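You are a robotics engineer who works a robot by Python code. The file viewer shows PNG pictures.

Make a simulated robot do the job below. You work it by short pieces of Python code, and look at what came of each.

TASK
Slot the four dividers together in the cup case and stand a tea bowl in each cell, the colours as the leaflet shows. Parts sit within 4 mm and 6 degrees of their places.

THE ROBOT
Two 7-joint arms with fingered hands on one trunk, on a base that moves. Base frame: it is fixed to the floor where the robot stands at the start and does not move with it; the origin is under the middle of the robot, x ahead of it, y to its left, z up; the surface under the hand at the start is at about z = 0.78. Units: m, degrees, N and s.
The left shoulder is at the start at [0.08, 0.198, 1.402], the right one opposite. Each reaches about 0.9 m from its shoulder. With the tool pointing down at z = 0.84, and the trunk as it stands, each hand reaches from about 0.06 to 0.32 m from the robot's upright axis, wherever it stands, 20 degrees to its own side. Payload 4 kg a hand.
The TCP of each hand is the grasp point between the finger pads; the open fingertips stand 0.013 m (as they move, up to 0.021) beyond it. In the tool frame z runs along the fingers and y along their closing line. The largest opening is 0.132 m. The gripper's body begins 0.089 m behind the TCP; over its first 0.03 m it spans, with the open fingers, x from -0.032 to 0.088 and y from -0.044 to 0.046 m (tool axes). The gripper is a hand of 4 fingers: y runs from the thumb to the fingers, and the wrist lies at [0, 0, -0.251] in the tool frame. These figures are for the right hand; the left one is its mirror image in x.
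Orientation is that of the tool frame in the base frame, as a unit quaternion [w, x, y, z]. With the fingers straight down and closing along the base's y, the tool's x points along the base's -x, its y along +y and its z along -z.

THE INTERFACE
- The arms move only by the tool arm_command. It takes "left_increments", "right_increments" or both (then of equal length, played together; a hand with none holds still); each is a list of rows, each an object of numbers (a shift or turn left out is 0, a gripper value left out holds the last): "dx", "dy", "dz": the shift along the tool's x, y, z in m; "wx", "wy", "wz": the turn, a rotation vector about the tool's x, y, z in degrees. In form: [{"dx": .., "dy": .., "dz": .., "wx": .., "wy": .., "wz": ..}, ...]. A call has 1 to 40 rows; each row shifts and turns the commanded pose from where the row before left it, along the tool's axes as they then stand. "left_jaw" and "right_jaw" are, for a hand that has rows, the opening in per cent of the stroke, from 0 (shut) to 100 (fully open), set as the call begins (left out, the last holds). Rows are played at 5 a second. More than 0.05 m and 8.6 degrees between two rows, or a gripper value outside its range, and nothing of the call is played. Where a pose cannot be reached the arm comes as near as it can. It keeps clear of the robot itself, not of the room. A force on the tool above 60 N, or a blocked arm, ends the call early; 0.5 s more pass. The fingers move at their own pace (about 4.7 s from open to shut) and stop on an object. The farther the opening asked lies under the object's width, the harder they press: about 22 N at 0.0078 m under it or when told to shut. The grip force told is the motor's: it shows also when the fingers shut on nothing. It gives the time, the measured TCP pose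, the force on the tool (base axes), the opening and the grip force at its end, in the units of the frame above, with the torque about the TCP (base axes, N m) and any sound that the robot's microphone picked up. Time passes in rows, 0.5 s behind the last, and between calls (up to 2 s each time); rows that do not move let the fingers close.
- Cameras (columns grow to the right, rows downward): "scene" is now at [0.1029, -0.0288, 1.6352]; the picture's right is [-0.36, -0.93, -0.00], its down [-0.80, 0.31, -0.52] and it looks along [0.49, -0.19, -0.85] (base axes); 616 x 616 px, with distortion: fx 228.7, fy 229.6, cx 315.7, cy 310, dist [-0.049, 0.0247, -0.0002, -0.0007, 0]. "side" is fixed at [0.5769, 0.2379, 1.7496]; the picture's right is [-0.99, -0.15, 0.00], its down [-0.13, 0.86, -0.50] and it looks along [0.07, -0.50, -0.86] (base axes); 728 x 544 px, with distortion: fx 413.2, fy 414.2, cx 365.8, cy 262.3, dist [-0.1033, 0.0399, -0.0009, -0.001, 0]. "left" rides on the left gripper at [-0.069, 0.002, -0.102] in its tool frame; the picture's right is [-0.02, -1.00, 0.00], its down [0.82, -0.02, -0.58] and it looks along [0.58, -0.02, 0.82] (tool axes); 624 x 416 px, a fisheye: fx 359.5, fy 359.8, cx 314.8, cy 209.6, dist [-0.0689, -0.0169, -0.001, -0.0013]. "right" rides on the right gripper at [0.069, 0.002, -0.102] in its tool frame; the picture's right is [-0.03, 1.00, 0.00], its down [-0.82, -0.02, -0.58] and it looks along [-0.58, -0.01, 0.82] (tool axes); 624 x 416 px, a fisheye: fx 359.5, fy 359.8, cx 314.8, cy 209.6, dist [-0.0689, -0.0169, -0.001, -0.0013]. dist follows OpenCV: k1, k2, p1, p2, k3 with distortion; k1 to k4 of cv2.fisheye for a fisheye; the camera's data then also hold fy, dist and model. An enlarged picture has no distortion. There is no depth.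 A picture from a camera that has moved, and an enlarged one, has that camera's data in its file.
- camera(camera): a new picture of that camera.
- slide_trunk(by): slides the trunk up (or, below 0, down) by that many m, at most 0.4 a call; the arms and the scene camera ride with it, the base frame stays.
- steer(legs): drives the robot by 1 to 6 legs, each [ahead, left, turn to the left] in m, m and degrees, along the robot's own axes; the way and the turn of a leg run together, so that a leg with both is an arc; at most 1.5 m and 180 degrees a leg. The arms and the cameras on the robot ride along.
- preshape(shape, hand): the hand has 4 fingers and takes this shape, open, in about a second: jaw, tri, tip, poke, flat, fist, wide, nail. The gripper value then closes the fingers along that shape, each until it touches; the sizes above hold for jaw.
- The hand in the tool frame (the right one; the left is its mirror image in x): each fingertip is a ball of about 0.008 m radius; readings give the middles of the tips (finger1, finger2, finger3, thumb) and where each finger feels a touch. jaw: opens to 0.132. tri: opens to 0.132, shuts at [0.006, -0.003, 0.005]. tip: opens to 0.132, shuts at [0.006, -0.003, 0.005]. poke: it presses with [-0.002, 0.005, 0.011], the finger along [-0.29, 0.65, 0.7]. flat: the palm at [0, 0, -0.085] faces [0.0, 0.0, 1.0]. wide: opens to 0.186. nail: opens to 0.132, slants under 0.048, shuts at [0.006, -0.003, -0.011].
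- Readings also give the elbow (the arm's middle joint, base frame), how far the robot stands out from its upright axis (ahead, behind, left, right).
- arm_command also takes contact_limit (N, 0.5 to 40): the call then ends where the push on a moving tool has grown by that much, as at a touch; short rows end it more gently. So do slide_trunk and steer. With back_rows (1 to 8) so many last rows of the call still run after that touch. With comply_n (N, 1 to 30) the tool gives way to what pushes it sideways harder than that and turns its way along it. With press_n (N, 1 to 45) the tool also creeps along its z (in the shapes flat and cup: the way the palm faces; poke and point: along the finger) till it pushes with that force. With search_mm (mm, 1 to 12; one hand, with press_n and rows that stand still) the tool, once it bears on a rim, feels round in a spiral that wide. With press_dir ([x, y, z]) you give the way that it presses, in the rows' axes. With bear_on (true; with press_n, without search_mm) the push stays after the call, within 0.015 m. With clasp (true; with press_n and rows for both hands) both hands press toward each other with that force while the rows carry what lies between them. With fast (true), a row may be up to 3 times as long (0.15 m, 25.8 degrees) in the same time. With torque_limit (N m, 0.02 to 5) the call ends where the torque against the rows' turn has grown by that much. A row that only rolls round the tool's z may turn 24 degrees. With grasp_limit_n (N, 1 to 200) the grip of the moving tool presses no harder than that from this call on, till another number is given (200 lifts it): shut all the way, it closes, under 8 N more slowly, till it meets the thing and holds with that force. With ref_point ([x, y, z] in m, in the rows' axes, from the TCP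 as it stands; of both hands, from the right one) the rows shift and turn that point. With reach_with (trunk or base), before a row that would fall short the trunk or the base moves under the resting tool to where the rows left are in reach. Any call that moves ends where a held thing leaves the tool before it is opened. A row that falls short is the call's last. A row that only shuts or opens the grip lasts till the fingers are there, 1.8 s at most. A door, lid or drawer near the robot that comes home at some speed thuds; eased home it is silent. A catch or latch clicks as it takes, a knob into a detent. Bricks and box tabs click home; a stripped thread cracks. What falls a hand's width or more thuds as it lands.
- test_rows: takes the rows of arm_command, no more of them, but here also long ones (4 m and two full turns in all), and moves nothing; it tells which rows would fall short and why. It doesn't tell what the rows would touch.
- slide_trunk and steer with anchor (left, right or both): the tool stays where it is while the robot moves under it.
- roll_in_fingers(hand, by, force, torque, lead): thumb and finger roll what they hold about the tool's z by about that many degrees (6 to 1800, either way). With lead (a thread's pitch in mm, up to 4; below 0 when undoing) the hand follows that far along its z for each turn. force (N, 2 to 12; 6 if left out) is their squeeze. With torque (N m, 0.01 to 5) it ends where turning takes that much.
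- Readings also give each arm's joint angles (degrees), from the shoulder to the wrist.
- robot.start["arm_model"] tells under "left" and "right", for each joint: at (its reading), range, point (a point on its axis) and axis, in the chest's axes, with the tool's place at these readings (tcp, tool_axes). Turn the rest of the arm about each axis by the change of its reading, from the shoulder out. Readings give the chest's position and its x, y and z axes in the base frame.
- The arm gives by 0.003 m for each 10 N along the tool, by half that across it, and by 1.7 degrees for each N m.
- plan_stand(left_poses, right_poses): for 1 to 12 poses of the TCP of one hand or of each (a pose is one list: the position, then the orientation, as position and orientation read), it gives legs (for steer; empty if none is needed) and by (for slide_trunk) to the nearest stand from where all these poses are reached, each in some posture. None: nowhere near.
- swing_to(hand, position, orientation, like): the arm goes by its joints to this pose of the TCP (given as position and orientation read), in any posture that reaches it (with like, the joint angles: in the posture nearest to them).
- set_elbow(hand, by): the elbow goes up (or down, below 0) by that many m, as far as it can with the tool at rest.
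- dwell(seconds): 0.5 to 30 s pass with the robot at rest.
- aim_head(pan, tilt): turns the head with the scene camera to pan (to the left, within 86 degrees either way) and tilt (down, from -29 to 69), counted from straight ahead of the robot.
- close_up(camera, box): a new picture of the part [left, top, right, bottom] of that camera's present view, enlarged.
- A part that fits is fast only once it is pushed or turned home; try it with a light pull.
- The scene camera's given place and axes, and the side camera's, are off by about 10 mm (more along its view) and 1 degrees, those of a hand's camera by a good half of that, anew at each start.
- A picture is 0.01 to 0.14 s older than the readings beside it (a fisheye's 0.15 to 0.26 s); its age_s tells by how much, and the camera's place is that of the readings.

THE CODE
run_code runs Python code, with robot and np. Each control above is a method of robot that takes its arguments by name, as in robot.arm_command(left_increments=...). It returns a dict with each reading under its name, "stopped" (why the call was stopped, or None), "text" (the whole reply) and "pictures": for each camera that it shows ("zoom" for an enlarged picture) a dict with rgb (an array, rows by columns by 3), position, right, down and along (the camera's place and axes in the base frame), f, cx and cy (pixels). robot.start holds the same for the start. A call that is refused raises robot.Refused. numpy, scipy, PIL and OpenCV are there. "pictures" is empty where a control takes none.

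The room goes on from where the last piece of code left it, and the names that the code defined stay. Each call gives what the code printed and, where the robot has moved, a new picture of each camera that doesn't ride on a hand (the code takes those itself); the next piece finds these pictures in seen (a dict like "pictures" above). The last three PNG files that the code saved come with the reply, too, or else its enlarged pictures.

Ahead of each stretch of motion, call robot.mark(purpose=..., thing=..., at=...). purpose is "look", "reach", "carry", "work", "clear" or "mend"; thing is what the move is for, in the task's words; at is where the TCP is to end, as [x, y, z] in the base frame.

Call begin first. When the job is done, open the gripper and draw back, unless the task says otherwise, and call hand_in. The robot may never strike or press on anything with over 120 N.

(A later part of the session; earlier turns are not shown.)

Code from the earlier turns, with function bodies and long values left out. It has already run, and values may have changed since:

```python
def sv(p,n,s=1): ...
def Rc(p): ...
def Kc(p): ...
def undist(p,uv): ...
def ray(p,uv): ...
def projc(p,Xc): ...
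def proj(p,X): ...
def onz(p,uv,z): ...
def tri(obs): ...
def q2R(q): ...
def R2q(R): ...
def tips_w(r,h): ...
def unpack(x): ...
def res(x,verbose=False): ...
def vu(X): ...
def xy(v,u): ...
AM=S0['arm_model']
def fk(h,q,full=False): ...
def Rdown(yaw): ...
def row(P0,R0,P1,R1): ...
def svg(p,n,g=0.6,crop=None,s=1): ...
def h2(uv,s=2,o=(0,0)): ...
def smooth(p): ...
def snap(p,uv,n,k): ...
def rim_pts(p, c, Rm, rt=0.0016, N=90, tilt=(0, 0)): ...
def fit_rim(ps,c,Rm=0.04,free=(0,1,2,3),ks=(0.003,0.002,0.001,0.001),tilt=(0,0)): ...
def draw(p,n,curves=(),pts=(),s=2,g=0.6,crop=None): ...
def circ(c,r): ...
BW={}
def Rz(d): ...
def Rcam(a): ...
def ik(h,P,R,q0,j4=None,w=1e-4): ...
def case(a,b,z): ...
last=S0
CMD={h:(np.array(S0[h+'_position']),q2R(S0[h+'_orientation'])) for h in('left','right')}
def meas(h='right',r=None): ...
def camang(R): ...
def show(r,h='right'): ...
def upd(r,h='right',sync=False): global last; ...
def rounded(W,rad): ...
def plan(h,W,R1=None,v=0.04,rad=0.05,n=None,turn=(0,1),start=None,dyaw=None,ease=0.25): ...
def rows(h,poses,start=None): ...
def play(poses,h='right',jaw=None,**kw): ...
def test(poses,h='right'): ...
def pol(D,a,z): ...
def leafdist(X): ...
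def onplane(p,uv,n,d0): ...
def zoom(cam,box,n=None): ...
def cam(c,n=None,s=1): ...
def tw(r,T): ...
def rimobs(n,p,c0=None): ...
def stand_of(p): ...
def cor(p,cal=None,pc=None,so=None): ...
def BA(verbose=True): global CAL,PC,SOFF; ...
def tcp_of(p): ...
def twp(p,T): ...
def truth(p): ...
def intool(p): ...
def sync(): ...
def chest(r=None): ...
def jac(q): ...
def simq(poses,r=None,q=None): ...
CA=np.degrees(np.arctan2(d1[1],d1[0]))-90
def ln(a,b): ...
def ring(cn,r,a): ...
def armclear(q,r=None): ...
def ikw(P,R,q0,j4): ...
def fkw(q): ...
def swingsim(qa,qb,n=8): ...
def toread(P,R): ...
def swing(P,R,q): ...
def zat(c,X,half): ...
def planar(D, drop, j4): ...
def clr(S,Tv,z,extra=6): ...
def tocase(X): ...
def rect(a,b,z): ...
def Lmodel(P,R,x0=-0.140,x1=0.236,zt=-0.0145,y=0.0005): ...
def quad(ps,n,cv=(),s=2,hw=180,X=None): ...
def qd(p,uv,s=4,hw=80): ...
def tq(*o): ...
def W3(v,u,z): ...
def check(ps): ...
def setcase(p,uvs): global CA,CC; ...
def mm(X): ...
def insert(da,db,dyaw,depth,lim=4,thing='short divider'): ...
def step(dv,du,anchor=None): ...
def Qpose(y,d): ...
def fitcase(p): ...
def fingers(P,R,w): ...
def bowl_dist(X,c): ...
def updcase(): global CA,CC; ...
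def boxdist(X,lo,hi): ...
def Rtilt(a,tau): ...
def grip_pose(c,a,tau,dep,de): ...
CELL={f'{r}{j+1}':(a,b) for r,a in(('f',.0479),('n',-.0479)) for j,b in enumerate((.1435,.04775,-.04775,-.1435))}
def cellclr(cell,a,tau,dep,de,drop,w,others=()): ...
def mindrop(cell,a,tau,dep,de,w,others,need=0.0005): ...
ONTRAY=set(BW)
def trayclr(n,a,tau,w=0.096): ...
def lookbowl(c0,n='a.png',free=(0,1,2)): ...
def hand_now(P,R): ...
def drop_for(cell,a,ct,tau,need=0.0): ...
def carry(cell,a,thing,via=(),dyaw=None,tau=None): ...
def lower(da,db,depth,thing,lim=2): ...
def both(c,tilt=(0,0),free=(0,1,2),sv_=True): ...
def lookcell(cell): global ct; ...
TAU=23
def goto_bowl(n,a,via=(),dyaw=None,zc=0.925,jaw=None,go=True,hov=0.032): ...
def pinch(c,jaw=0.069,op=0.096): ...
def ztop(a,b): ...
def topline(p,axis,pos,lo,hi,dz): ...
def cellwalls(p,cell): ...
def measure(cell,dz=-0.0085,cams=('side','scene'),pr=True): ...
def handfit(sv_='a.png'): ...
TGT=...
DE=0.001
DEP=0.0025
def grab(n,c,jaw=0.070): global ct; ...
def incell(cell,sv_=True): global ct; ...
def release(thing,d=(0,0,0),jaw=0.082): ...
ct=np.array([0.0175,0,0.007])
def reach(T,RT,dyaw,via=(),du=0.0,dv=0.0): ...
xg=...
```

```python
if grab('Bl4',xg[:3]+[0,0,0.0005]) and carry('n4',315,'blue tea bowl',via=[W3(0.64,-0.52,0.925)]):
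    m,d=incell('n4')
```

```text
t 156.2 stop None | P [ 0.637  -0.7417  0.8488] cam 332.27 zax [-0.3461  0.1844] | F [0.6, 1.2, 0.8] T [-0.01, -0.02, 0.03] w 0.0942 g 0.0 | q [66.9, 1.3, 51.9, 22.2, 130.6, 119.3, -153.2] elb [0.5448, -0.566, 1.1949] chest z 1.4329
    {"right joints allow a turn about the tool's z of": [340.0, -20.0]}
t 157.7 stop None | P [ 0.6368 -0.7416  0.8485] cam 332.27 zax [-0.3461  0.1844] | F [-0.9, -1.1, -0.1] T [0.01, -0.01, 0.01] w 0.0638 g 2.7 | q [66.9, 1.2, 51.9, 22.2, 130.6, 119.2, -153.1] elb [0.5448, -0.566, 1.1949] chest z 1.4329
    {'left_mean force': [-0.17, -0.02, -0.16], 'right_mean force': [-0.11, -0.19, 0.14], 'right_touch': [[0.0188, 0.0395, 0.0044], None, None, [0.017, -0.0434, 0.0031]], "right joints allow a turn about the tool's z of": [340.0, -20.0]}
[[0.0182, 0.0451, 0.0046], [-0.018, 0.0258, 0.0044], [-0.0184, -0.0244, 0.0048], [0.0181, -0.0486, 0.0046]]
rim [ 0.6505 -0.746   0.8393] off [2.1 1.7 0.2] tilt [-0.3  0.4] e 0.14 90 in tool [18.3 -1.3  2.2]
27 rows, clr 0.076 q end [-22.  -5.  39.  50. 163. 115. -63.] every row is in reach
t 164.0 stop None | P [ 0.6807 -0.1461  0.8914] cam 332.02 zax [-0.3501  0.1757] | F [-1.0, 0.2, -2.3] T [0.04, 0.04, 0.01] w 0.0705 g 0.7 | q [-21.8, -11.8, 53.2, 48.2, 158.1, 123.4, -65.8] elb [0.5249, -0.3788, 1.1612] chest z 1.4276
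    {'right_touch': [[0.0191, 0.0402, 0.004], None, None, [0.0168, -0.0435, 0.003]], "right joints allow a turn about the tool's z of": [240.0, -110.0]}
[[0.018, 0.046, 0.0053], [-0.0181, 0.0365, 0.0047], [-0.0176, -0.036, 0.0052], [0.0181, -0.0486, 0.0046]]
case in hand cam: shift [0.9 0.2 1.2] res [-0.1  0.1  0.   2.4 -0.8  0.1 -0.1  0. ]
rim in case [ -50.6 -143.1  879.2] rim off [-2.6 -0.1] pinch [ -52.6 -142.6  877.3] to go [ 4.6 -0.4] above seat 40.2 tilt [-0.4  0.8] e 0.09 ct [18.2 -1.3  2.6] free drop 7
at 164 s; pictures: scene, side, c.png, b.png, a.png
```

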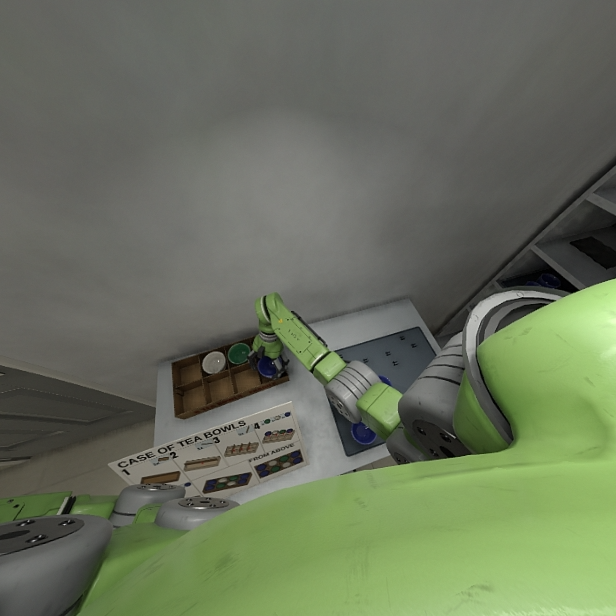

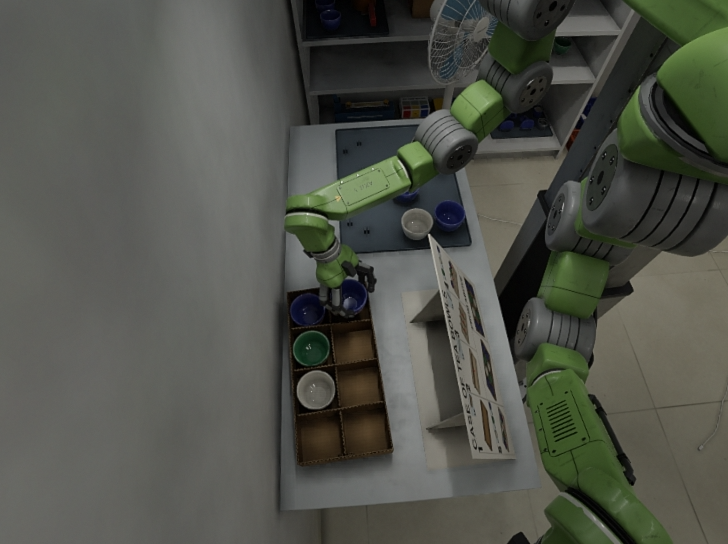

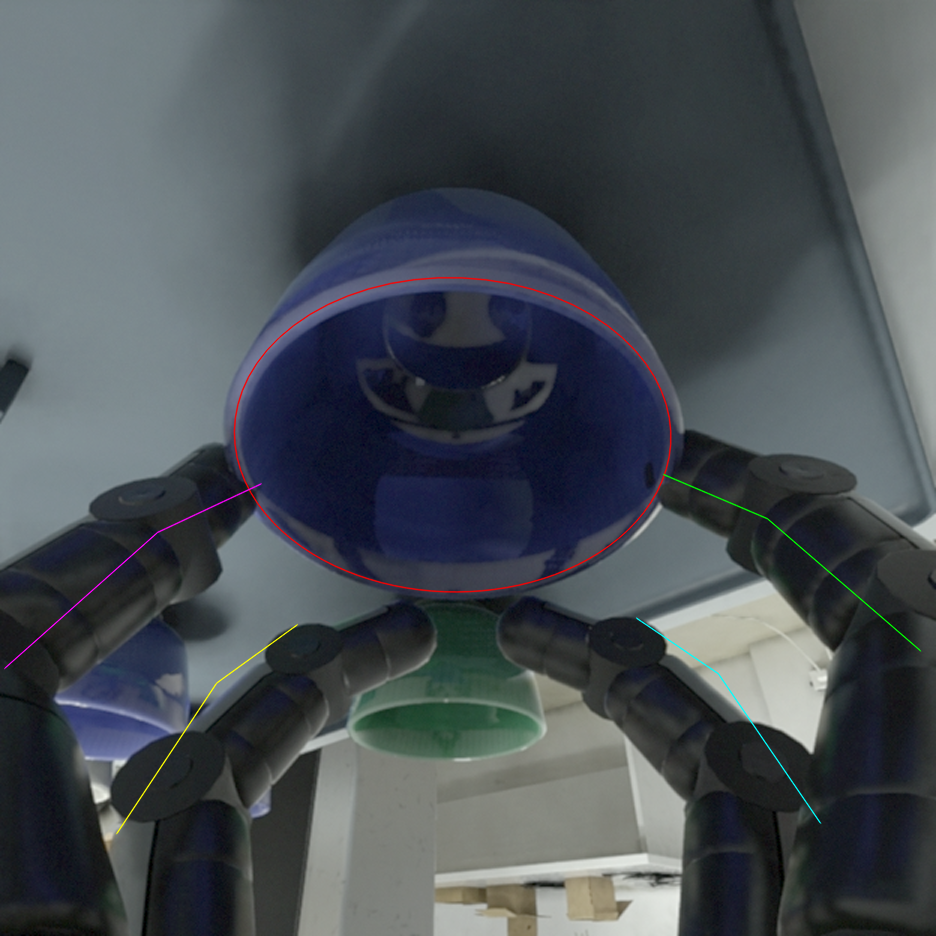

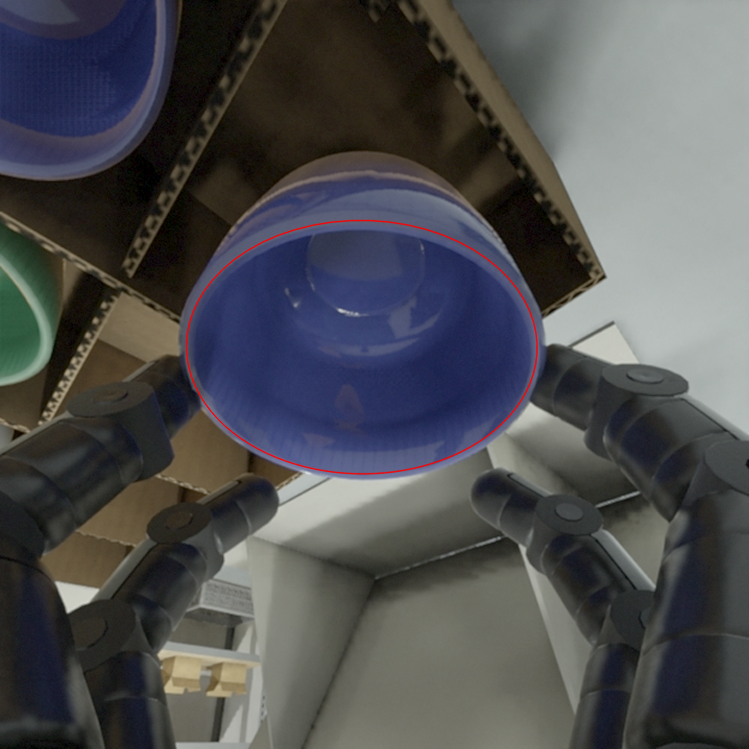

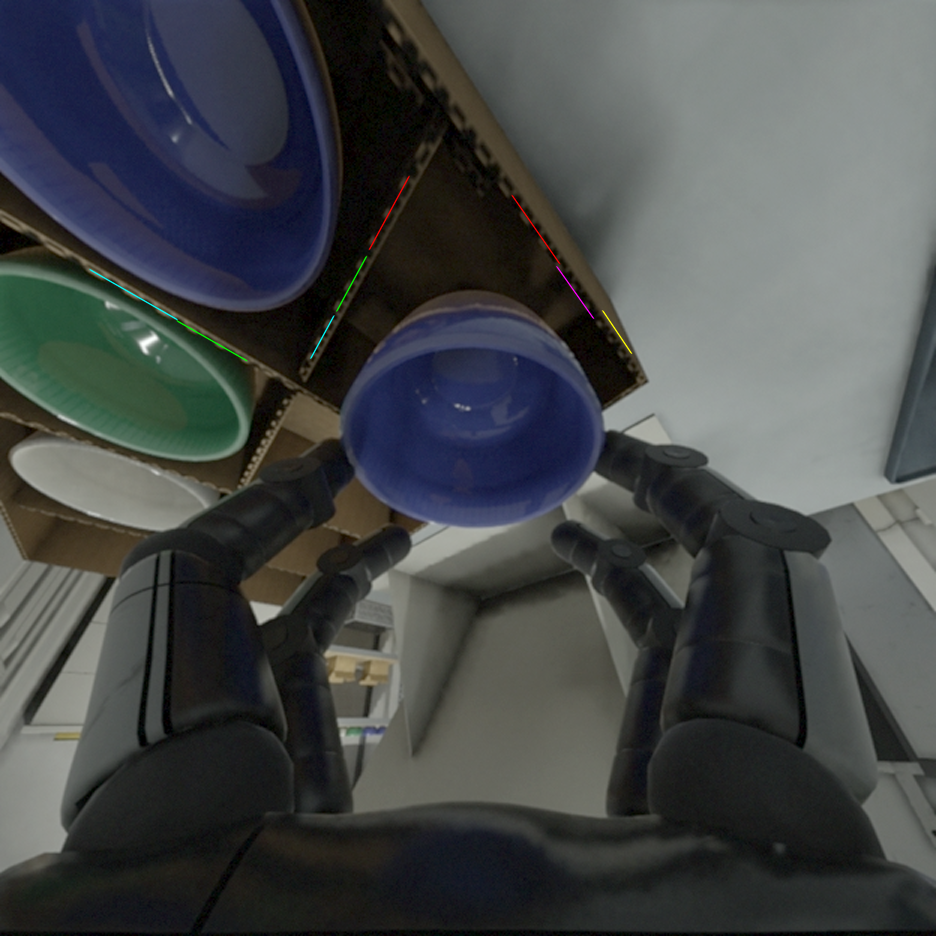

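```python
lower(0.0040,-0.0002,0.0335,'blue tea bowl'); m,d=incell('n4')
```

```text
8 rows, clr 0.079 q end [-22.  -7.  46.  45. 162. 116. -63.] every row is in reach
t 166.0 stop None | P [ 0.6852 -0.1454  0.8585] cam 332.0 zax [-0.3506  0.1738] | F [0.4, -0.1, -1.5] T [0.0, 0.0, -0.01] w 0.0705 g 1.1 | q [-21.5, -7.4, 46.7, 45.2, 161.7, 116.4, -64.0] elb [0.5299, -0.3726, 1.1548] chest z 1.4276
    {'right_touch': [[0.0189, 0.0402, 0.0037], None, None, [0.0169, -0.0427, 0.0031]], "right joints allow a turn about the tool's z of": [230.0, -110.0]}
[[0.018, 0.046, 0.0053], [-0.0181, 0.0365, 0.0047], [-0.0176, -0.036, 0.0052], [0.0181, -0.0486, 0.0046]]
case in hand cam: shift [0.4 1.6 0. ] res [-0.   2.1 -0.1 -0.1  0.1]
rim in case [ -43.8 -145.2  848.3] rim off [ 4.2 -2.2] pinch [ -45.8 -144.6  846. ] to go [-2.2  1.6] above seat 9.3 tilt [-0.9  1. ] e 0.11 ct [18.1 -1.2  2.2] free drop 7
at 166 s; pictures: scene, side, b.png, a.png
```

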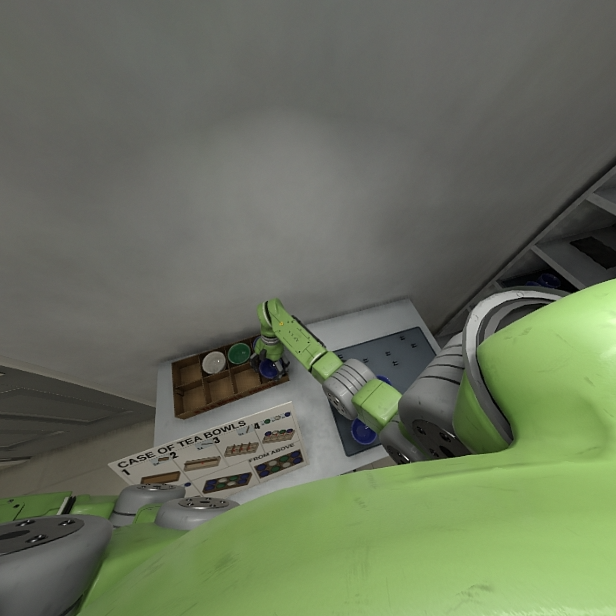

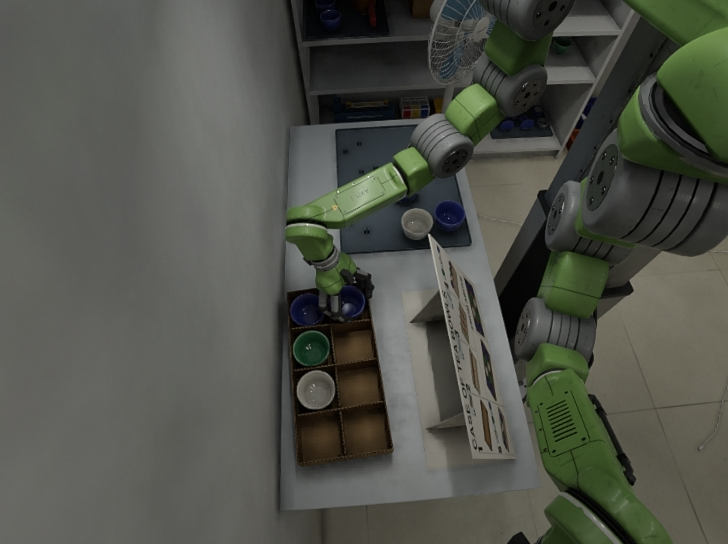

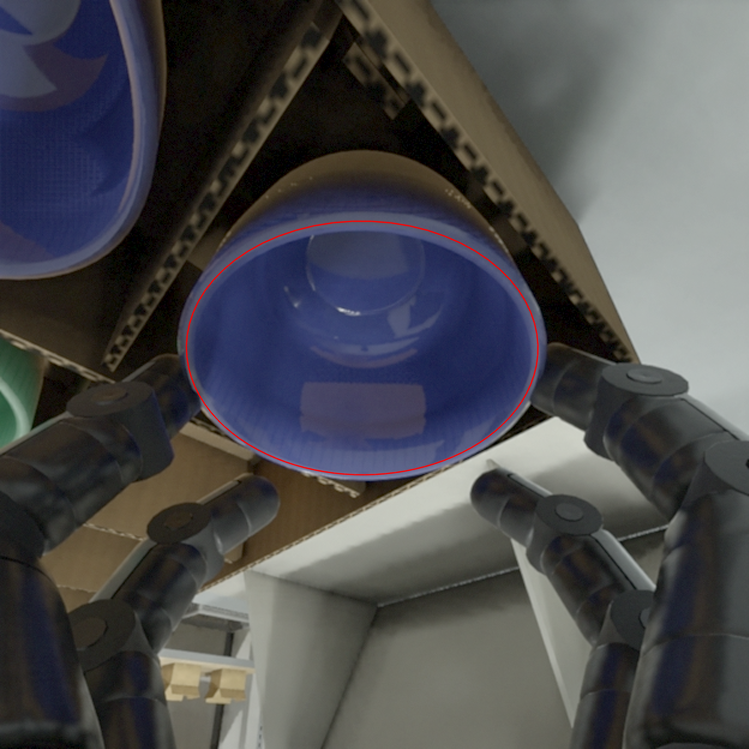

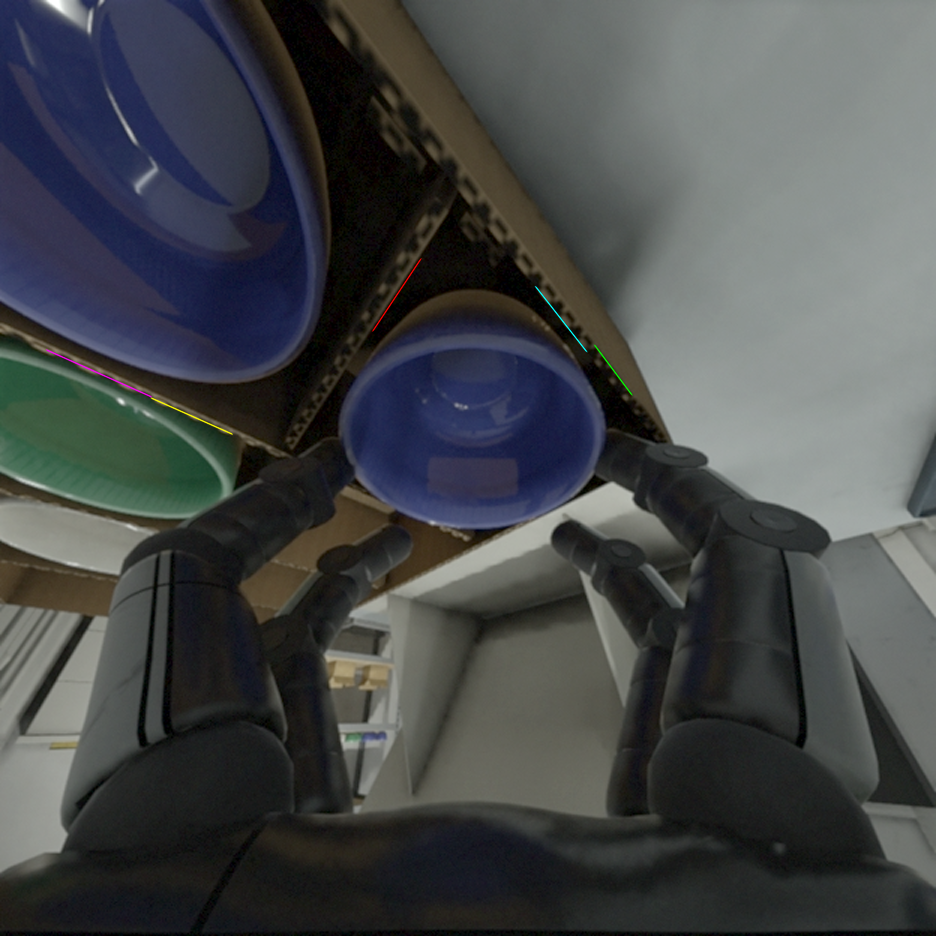

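```python
SEAT={'f4':(50.9,-143.0,839.3),'f3':(49.8,-46.4,839.2),'f2':(47.8,48.2,839.2)}
def nb(cell):
    c=case(*(np.array(SEAT[cell])/1000)); p0=cam('right'); uv=proj(cor(p0),circ(c,0.043)); lo=np.clip(uv.min(0)-8,0,[623,415]); hi=np.clip(uv.max(0)+8,0,[624,416])
    p=zoom('right',[*lo,*hi]); yb,e,k=fit_rim([p],c,0.0405,free=(0,1,2),ks=(0.004,0.003,0.0015,0.001)); s=np.array(mm(yb[:3])[0])-SEAT[cell]; print(cell,'shift',s.round(1),round(e,2),k); return s
def overlay(sh,n='a.png',g=0.4):
    p=zoom('right',[110,0,520,330]); o=np.array(sh)/1000; cur=[]
    for a,dz in((-0.0963,0),(0.0007,-.005),(0.0958,0)):
        for e in(-.0015,.0015): cur.append(np.array([case(a+e+o[0]-(0.003*t if dz else 0),t+o[1],ztop(a,t)+dz+o[2]) for t in np.linspace(-.19,.19,60)]))
    for b,sl,dz in((-.1914,0,0),(-.0954,-.022,-.005),(-.0005,.007,-.005),(.097,.022,-.005),(.193,0,0)):
        for e in(-.0015,.0015): cur.append(np.array([case(t+o[0],b+sl*t+e+o[1],ztop(t,b)+dz+o[2]) for t in np.linspace(-.095,.095,30)]))
    pc=cor(p); cur=[c[(c-pc['position'])@pc['along']>0.03] for c in cur]; draw(p,n,[c for c in cur if len(c)>1],s=1.8,g=g)
s4=nb('f4'); s3=nb('f3'); overlay(s4)
P,R=CMD['right']; c=P+R@ct; print('rim',np.array(mm(c))-s4)
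p=zat('side',c-[0,0,.01],50); y,e,k=fit_rim([p],c-[0,0,s4[2]/1000+0.0003],0.0405,free=(0,1),ks=(0.004,0.003,0.0015,0.001)); print('side',mm(y[:3]),e,k,cellwalls(p,'n3')); draw(p,'b.png',[circ(y[:3],0.0405)],s=1.5)
```

```text
f4 shift [ 2.4  2.1 -2. ] 0.08 58
f3 shift [ 2.5  1.  -1.2] 0.14 64
rim [[ -45.8 -145.7  850.3]]
side [[-44.8, -145.5, 850.0]] 0.13366987691468338 67 [-94.5239   1.9665 -96.5462  -2.7074]
at 166 s; pictures: a.png, b.png
```

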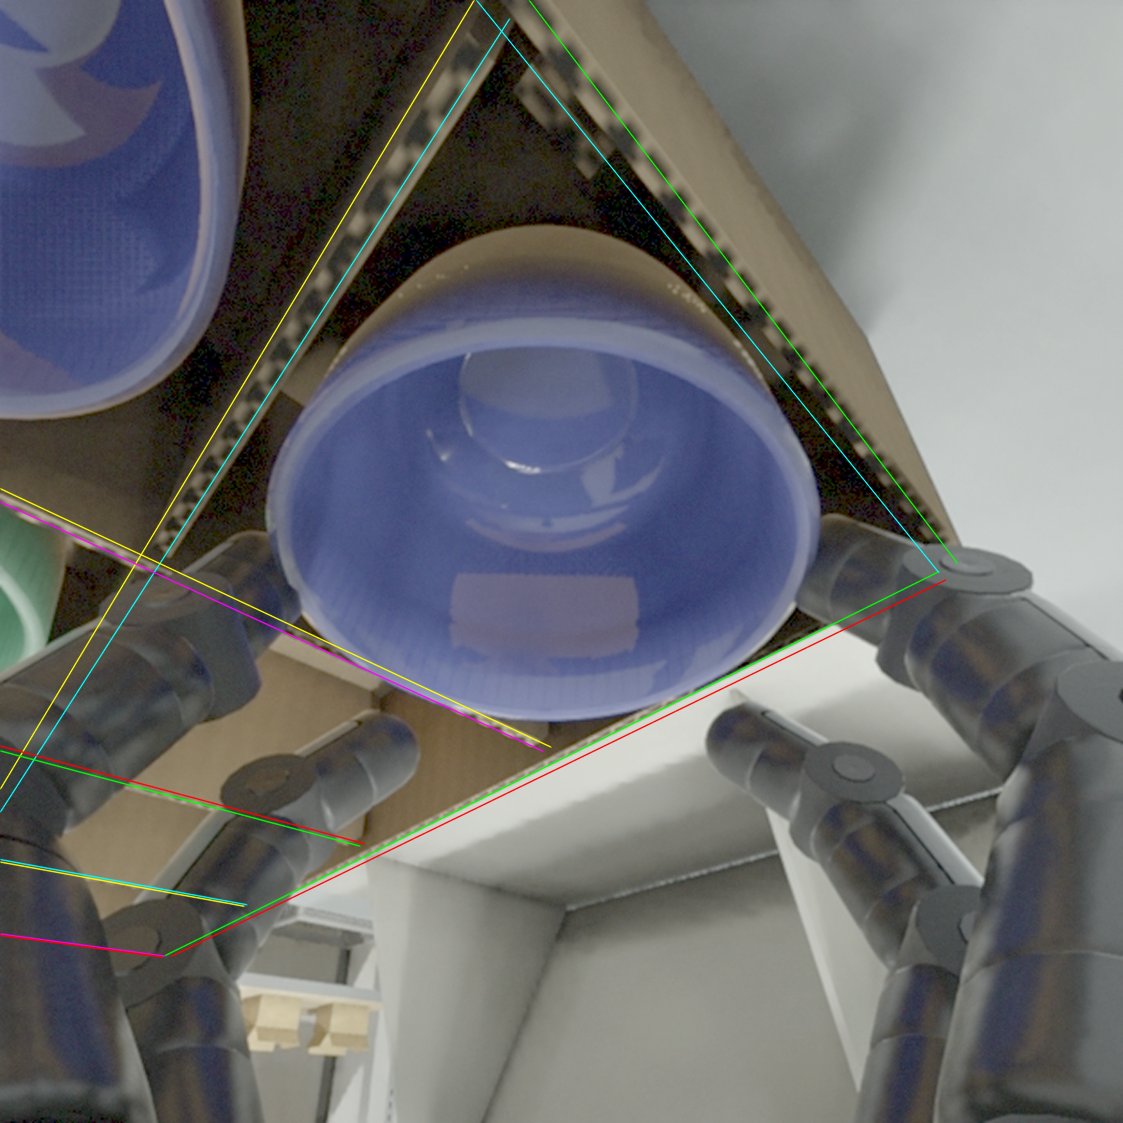

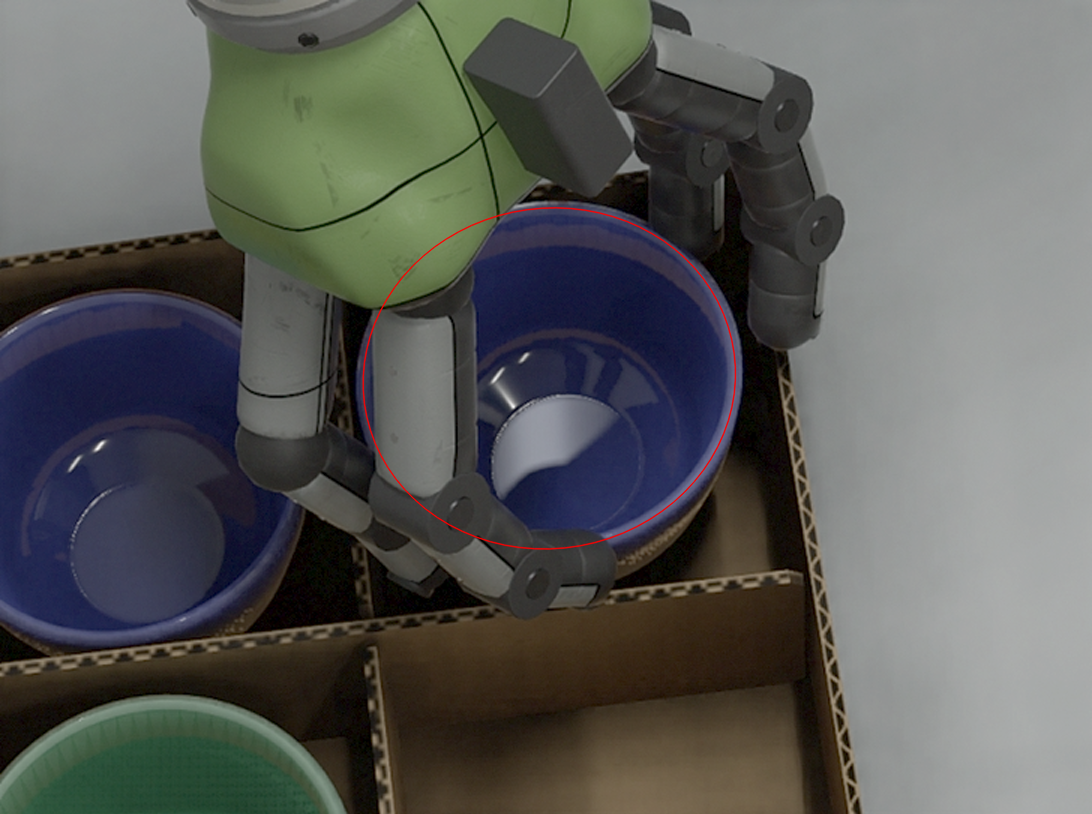

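```python
def release(thing,d=(0,0,0),jaw=0.082):
    P,R=CMD['right']; robot.mark(purpose='clear',thing=thing,at=np.r_[P[:2],0.9].tolist()); d=np.array(d,float)
    r=play([(P+Rz(CA)@(d*k),R) for k in ([1,1,.9],[1,1,1],[1,1,1],[1,1,1])],jaw=jaw); print(r['right_fingertips'])
release('blue tea bowl',(-0.0009,0.0009,-0.003)); ct=np.array([0.0185,0,0.009]); m,d=incell('n4'); s4=nb('f4'); s3=nb('f3'); P,R=CMD['right']; print(np.array(mm(P+R@ct))-(s4+s3)/2)
for a in (10,20,25,30,40):
    print(a,end=' '); goto_bowl('W1',a,via=[W3(0.62,-0.48,0.925)],go=False)
```

```text
t 167.2 stop None | P [ 0.683  -0.1455  0.8546] cam 332.02 zax [-0.3501  0.1757] | F [-0.1, -1.0, 0.1] T [0.03, -0.02, -0.01] w 0.0803 g 0.0 | q [-21.7, -7.2, 46.1, 45.2, 162.2, 115.6, -63.5] elb [0.531, -0.3706, 1.1548] chest z 1.4276
    {'left_mean force': [-0.14, -0.02, -0.34], 'right_mean force': [-0.02, 0.27, 0.01], "right joints allow a turn about the tool's z of": [230.0, -110.0]}
[[0.0182, 0.0491, 0.0047], [-0.0183, 0.0484, 0.0051], [-0.0187, -0.0486, 0.0055], [0.0183, -0.0502, 0.0054]]
case in hand cam: shift [0.5 0.4 1.1] res [-5.  -0.1  1.4  0.8 -0.1  1.4  0.  -0.1 -0.1]
rim in case [ -48.2 -141.2  836.8] rim off [-0.2  1.8] pinch [ -48.6 -142.6  840.5] to go [ 0.6 -0.4] above seat -2.2 tilt [ 0.  -0.2] e 0.06 ct [18.1 -1.6  8.6] free drop 5
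f4 shift [ 0.   1.9 -1.6] 0.1 56
f3 shift [-0.1  0.6 -0.8] 0.08 52
[[ -47.65 -142.05  839.1 ]]
10 13 rows, clr 0.081 q end [   4.  -59.   65.   72.  136.  127. -133.] every row is in reach
20 13 rows, clr 0.081 q end [  -0.  -59.   66.   72.  134.  126. -138.] every row is in reach
25 13 rows, clr 0.081 q end [  -2.  -60.   66.   72.  133.  126. -141.] every row is in reach
30 13 rows, clr 0.074 q end [  -4.  -60.   66.   72.  132.  125. -144.] every row is in reach
40 13 rows, clr 0.059 q end [  -9.  -61.   66.   72.  131.  124. -149.] every row is in reach
at 167 s; pictures: scene, side, b.png, a.png
```

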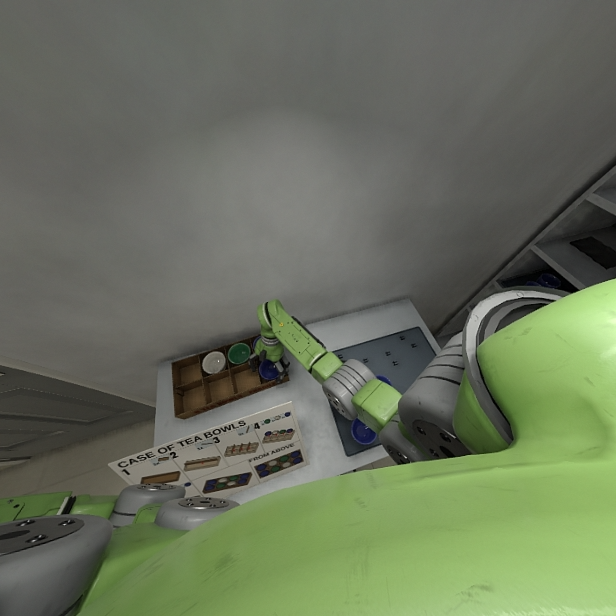

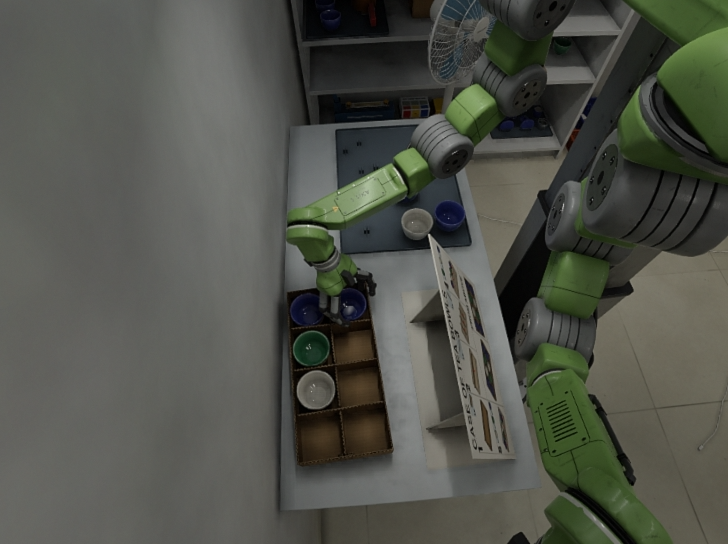

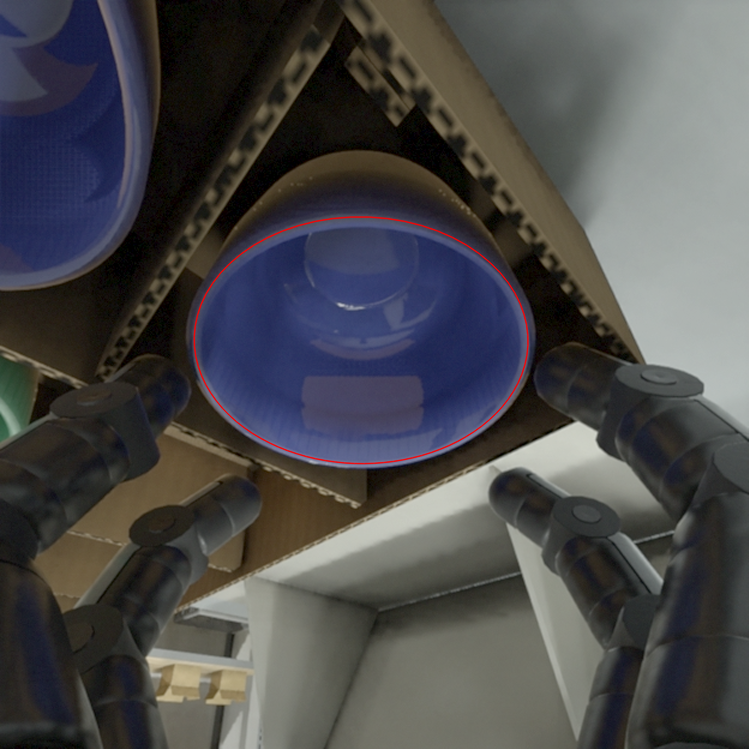

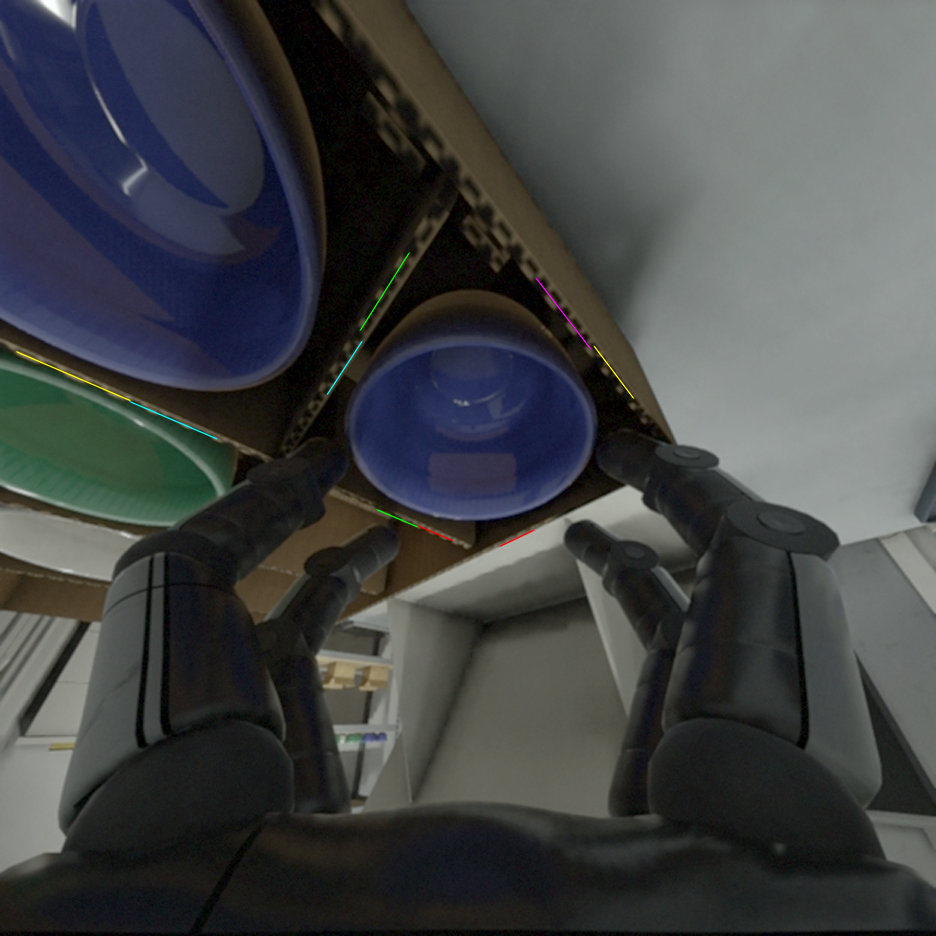

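```python
if goto_bowl('W1',22,via=[W3(0.62,-0.48,0.925)],zc=0.915):
    x,h=lookbowl(BW['W1']); xg=x.copy(); updcase()
    for c in('f4','f3','f2','n4'): o=measure(c,-0.008,cams=('side',))
```

```text
12 rows, clr 0.082 q end [  -1.  -60.   67.   71.  134.  125. -139.] every row is in reach
t 169.9 stop None | P [ 0.5432 -0.4181  0.8855] cam 21.62 zax [-0.3648 -0.1476] | F [1.1, -0.1, 0.0] T [-0.01, 0.01, 0.0] w 0.0816 g 0.1 | q [-1.5, -65.9, 72.8, 74.8, 129.6, 132.2, -143.0] elb [0.3487, -0.4689, 1.1938] chest z 1.426
    {"right joints allow a turn about the tool's z of": [340.0, -30.0]}
rim [ 0.5549 -0.4095  0.838 ] off [-1.8  2.1 -3.8] tilt [0. 0.] e 0.08 89 in tool [31.2 -0.1 36.9]
case moved [-0. -0.] 0.0 0.51 100
f4 side walls [   1.    96.3 -191.6  -97.5] rim [  51.1 -143.5] R 40.5 off [2.4 1. ] e 0.03 90
f3 side walls [  0.7  96.  -97.5  -1.2] rim [ 49.9 -47.1] R 40.5 off [1.5 2.2] e 0.03 90
f2 side walls [ 0.6 95.9 -1.2 96.9] rim [47.6 47.5] R 40.5 off [-0.6 -0.3] e 0.04 85
n4 side walls [ -95.8    1.1 -191.7  -95.5] rim [ -47.8 -143. ] R 40.5 off [-0.4  0.6] e 0.06 90
at 170 s; pictures: scene, side, a.png
```

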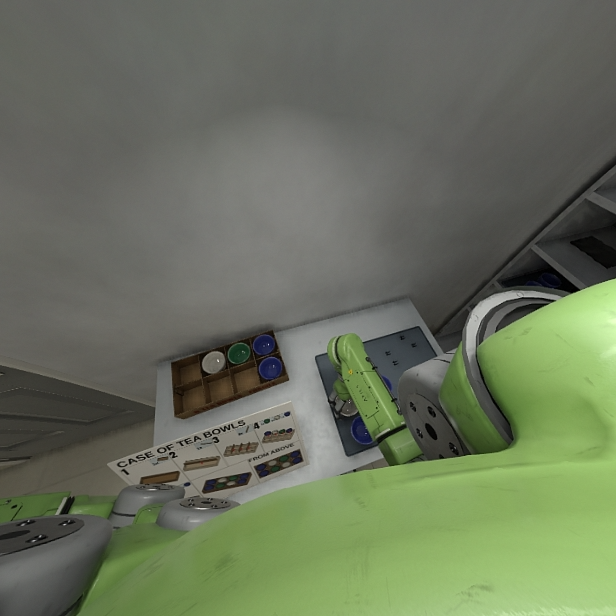

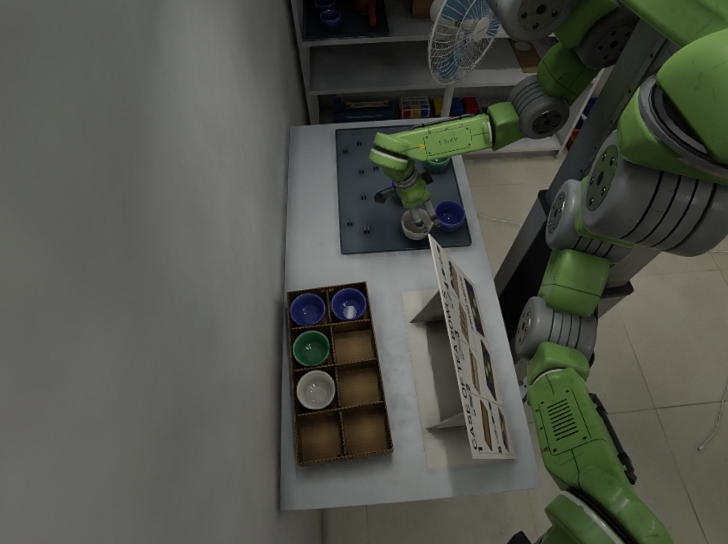

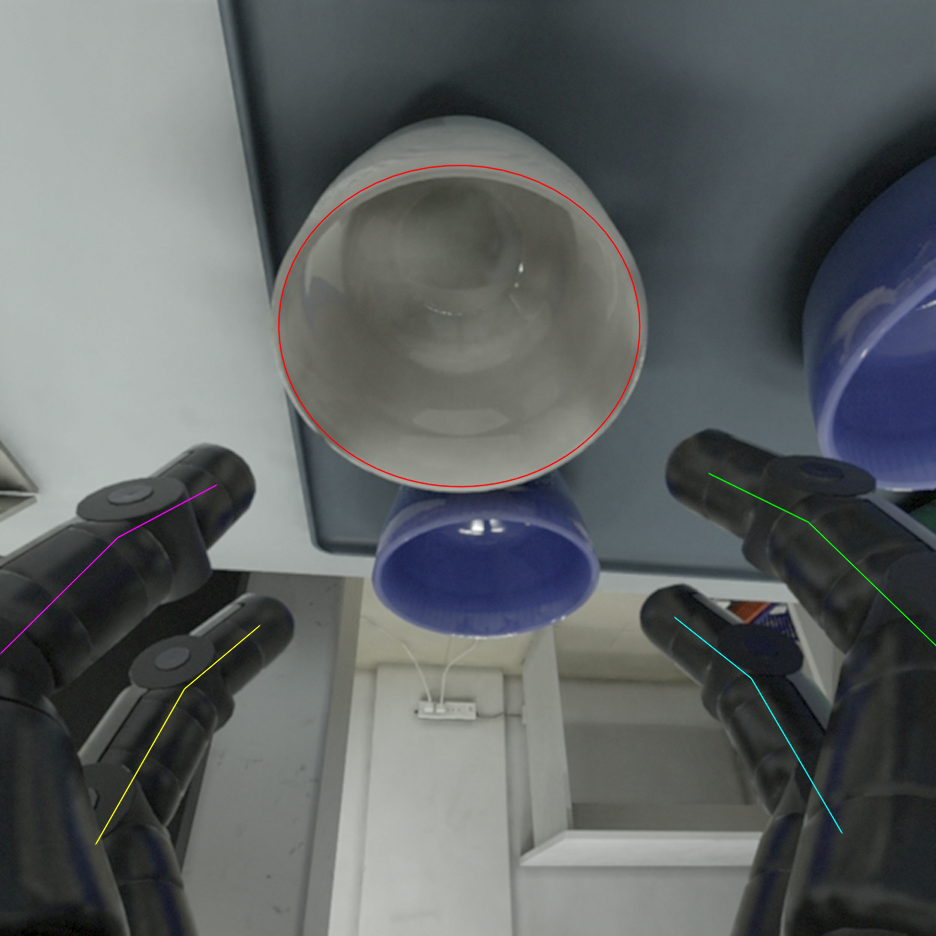

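```python
def pinch(c,jaw=0.070,op=0.096):
    P,R=CMD['right']; G,RG=grip_pose(c,camang(R),TAU,DEP,DE)
    ps=plan('right',[np.r_[G[:2],G[2]+0.015],G],RG,v=0.011,rad=0.01); play(ps,jaw=op)
    x,h=lookbowl(c,None); P,R=CMD['right']; G,_=grip_pose(x[:3],camang(R),TAU,DEP+0.0005,DE); e=G-P; print('left to go',(e*1000).round(1))
    if not 0.002<np.linalg.norm(e)<0.006: G=P
    r=play([(G,R)]*2,jaw=jaw); print(r['right_fingertips'])
def carry(cell,a,thing,via=(),dyaw=None,tau=None,go=True,lift=True,zr=0.918,turn=(0.1,0.9)):
    P,R=CMD['right']; RT=Rtilt(CA+a,tau or TAU); T=case(TGT[cell][0]/1000+0.0015,TGT[cell][1]/1000,0.879)-RT@[0.0175,0,0.005]; zc=zr-(RT@ct)[2]
    ps=plan('right',[np.r_[P[:2],zc]]*lift+[*[np.r_[w[:2],zc] for w in via],np.r_[T[:2],zc],T],RT,v=0.034,rad=[0.03]*lift+[0.1]*len(via)+[0.025],turn=turn,ease=0.25,dyaw=dyaw)
    if not check(ps+[(T-[0,0,0.039],RT)]) or not go: return False
    robot.mark(purpose='carry',thing=thing,at=(T-[0,0,0.037]).tolist())
    r=play(ps); print(r['right_fingertips']); return not r['stopped']
ok=grab('W1',xg[:3]+[0,0,0.001]); print(ok)
for a in(45,315): carry('n3',a,'white tea bowl',via=[W3(0.62,-0.47,0.925)],go=False,zr=0.914)
```

```text
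t 171.0 stop None | P [ 0.5418 -0.419   0.8485] cam 21.62 zax [-0.3648 -0.1476] | F [0.0, -0.4, -0.5] T [0.0, 0.0, 0.02] w 0.0915 g 0.0 | q [-1.2, -59.6, 64.8, 73.9, 132.5, 127.7, -140.3] elb [0.3527, -0.4683, 1.1723] chest z 1.4219
    {"right joints allow a turn about the tool's z of": [330.0, -30.0]}
rim [ 0.5571 -0.4112  0.8361] off [ 2.1 -1.8 -2.8] tilt [0. 0.] e 0.1 89 in tool [19.9  0.1  4.3]
left to go [ 0.9  0.3 -3.2]
t 172.5 stop None | P [ 0.5435 -0.4179  0.844 ] cam 21.65 zax [-0.3652 -0.1457] | F [-0.5, -1.1, 1.0] T [0.06, 0.06, -0.01] w 0.0645 g 2.8 | q [-1.3, -58.8, 64.0, 73.4, 133.0, 127.1, -139.7] elb [0.356, -0.4724, 1.1741] chest z 1.4219
    {'right_touch': [[0.0186, 0.038, 0.0041], None, None, [0.0167, -0.0428, 0.0017]], "right joints allow a turn about the tool's z of": [330.0, -30.0]}
[[0.0185, 0.0439, 0.0059], [-0.0178, 0.0285, 0.0046], [-0.0182, -0.0272, 0.0054], [0.0184, -0.0467, 0.0048]]
rim [ 0.5576 -0.4075  0.8418] off [2.7 1.9 2.8] tilt [-1.2 -0. ] e 0.15 88 in tool [18.3 -0.9 -3.5]
True
20 rows, clr 0.078 q end [ -44.   34.   15.   25.  138.  120. -133.] every row is in reach
20 rows, clr 0.037 q end [-33.  12.  20.  55. 164. 113. -51.] every row is in reach
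at 173 s; pictures: scene, side, c.png
```

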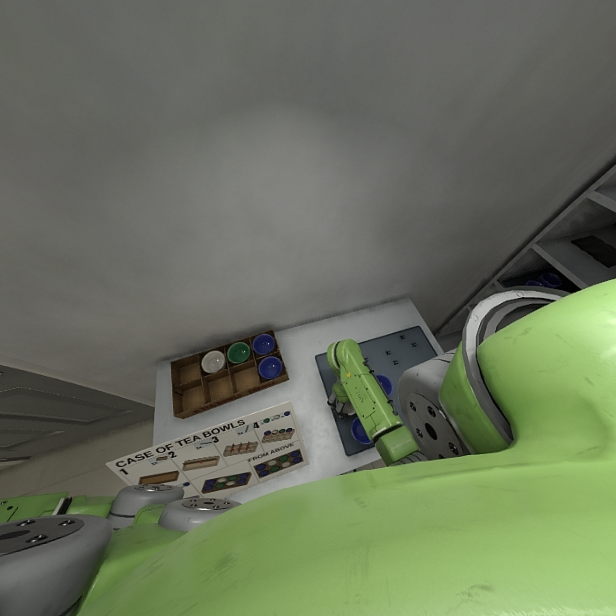

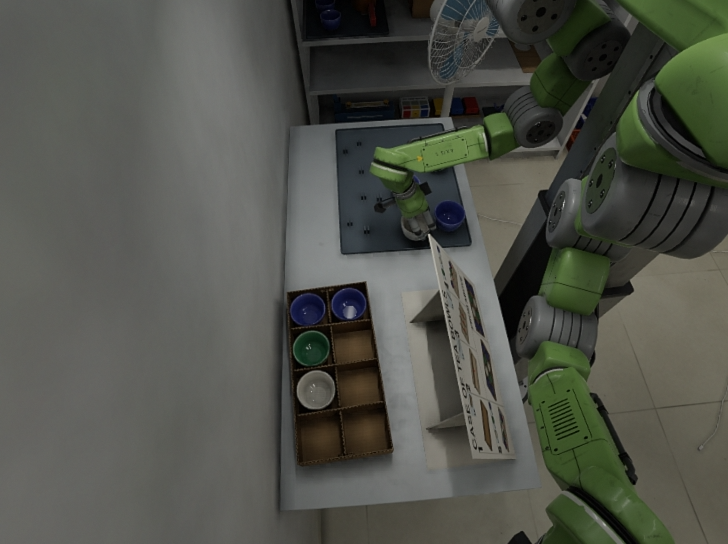

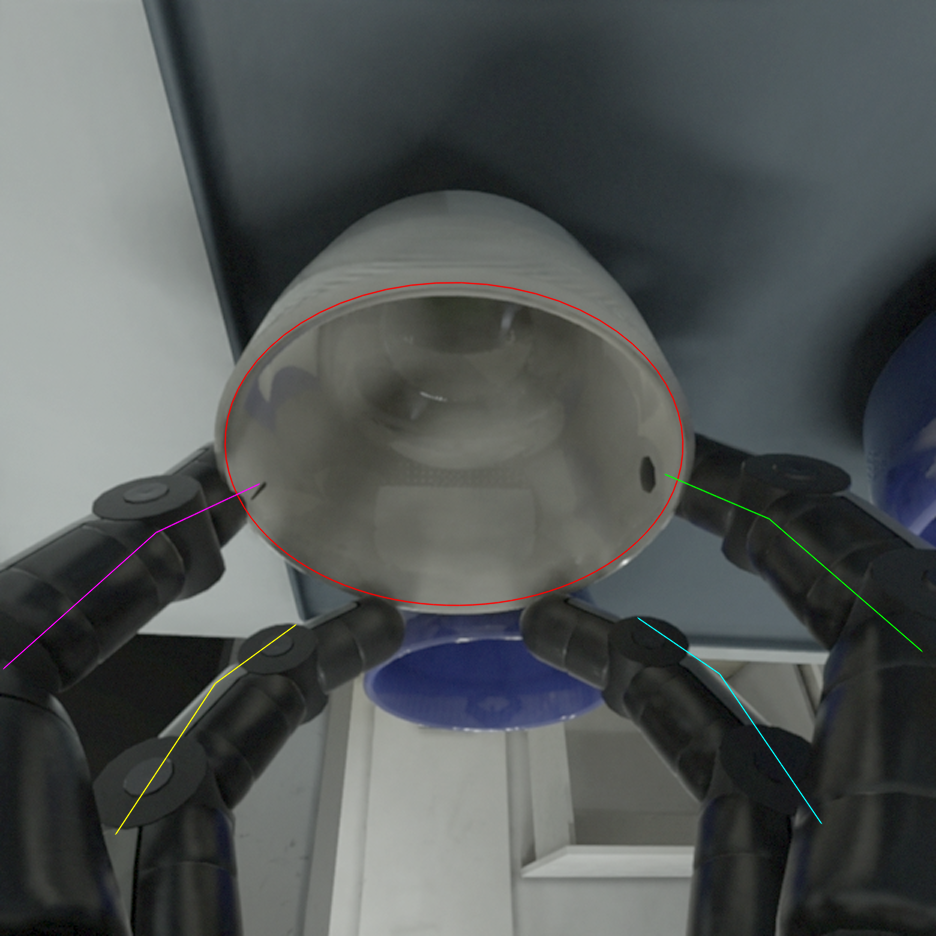

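```python
def pinch(c,jaw=0.070,op=0.096):
    P,R=CMD['right']; G,RG=grip_pose(c,camang(R),TAU,DEP,DE)
    ps=plan('right',[np.r_[G[:2],G[2]+0.015],G],RG,v=0.011,rad=0.01); play(ps,jaw=op)
    r=play([ps[-1]]*2,jaw=jaw); print(r['right_fingertips'])
SEAT['n4']=(-48.0,-142.3,839.3)
if carry('n3',45,'white tea bowl',via=[W3(0.62,-0.47,0.925)],zr=0.914):
    m,d=incell('n3')
    for c in ('f3','n4','f2'):
        try: nb(c)
        except Exception as e: print(c,e)
```

```text
20 rows, clr 0.078 q end [ -44.   34.   15.   25.  138.  120. -133.] every row is in reach
t 177.3 stop None | P [ 0.6614 -0.0724  0.8911] cam 62.3 zax [-0.1823 -0.3459] | F [0.5, -0.6, -1.3] T [-0.01, 0.01, 0.01] w 0.0695 g 0.2 | q [-44.1, 24.3, 35.7, 18.3, 134.4, 126.2, -137.0] elb [0.5611, -0.2415, 1.2191] chest z 1.4268
    {'right_touch': [[0.0189, 0.038, 0.0035], None, None, [0.017, -0.0422, 0.0008]], "right joints allow a turn about the tool's z of": [320.0, -40.0]}
[[0.0183, 0.0441, 0.0046], [-0.0181, 0.0375, 0.005], [-0.0181, -0.0359, 0.0058], [0.0178, -0.048, 0.0053]]
case in hand cam: shift [-0.7 -0.2  0.3] res [-2.8 -2.7 -0.   0.2 -0.  -0.   0.2 -0.2 -0.1  0.2]
rim in case [-47.  -42.7 884.2] rim off [1.1 4.7] pinch [-48.7 -46.2 877.6] to go [ 0.6 -1.2] above seat 45.2 tilt [-2.7  0. ] e 0.14 ct [18.1 -1.6 -2.6] free drop 10
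f3 shift [-0.7 -0.7 -1.1] 0.07 49
n4 shift [-1.1  1.2 -0.3] 0.17 36
f2 the box must be [left, top, right, bottom]
at 177 s; pictures: scene, side, b.png, a.png
```

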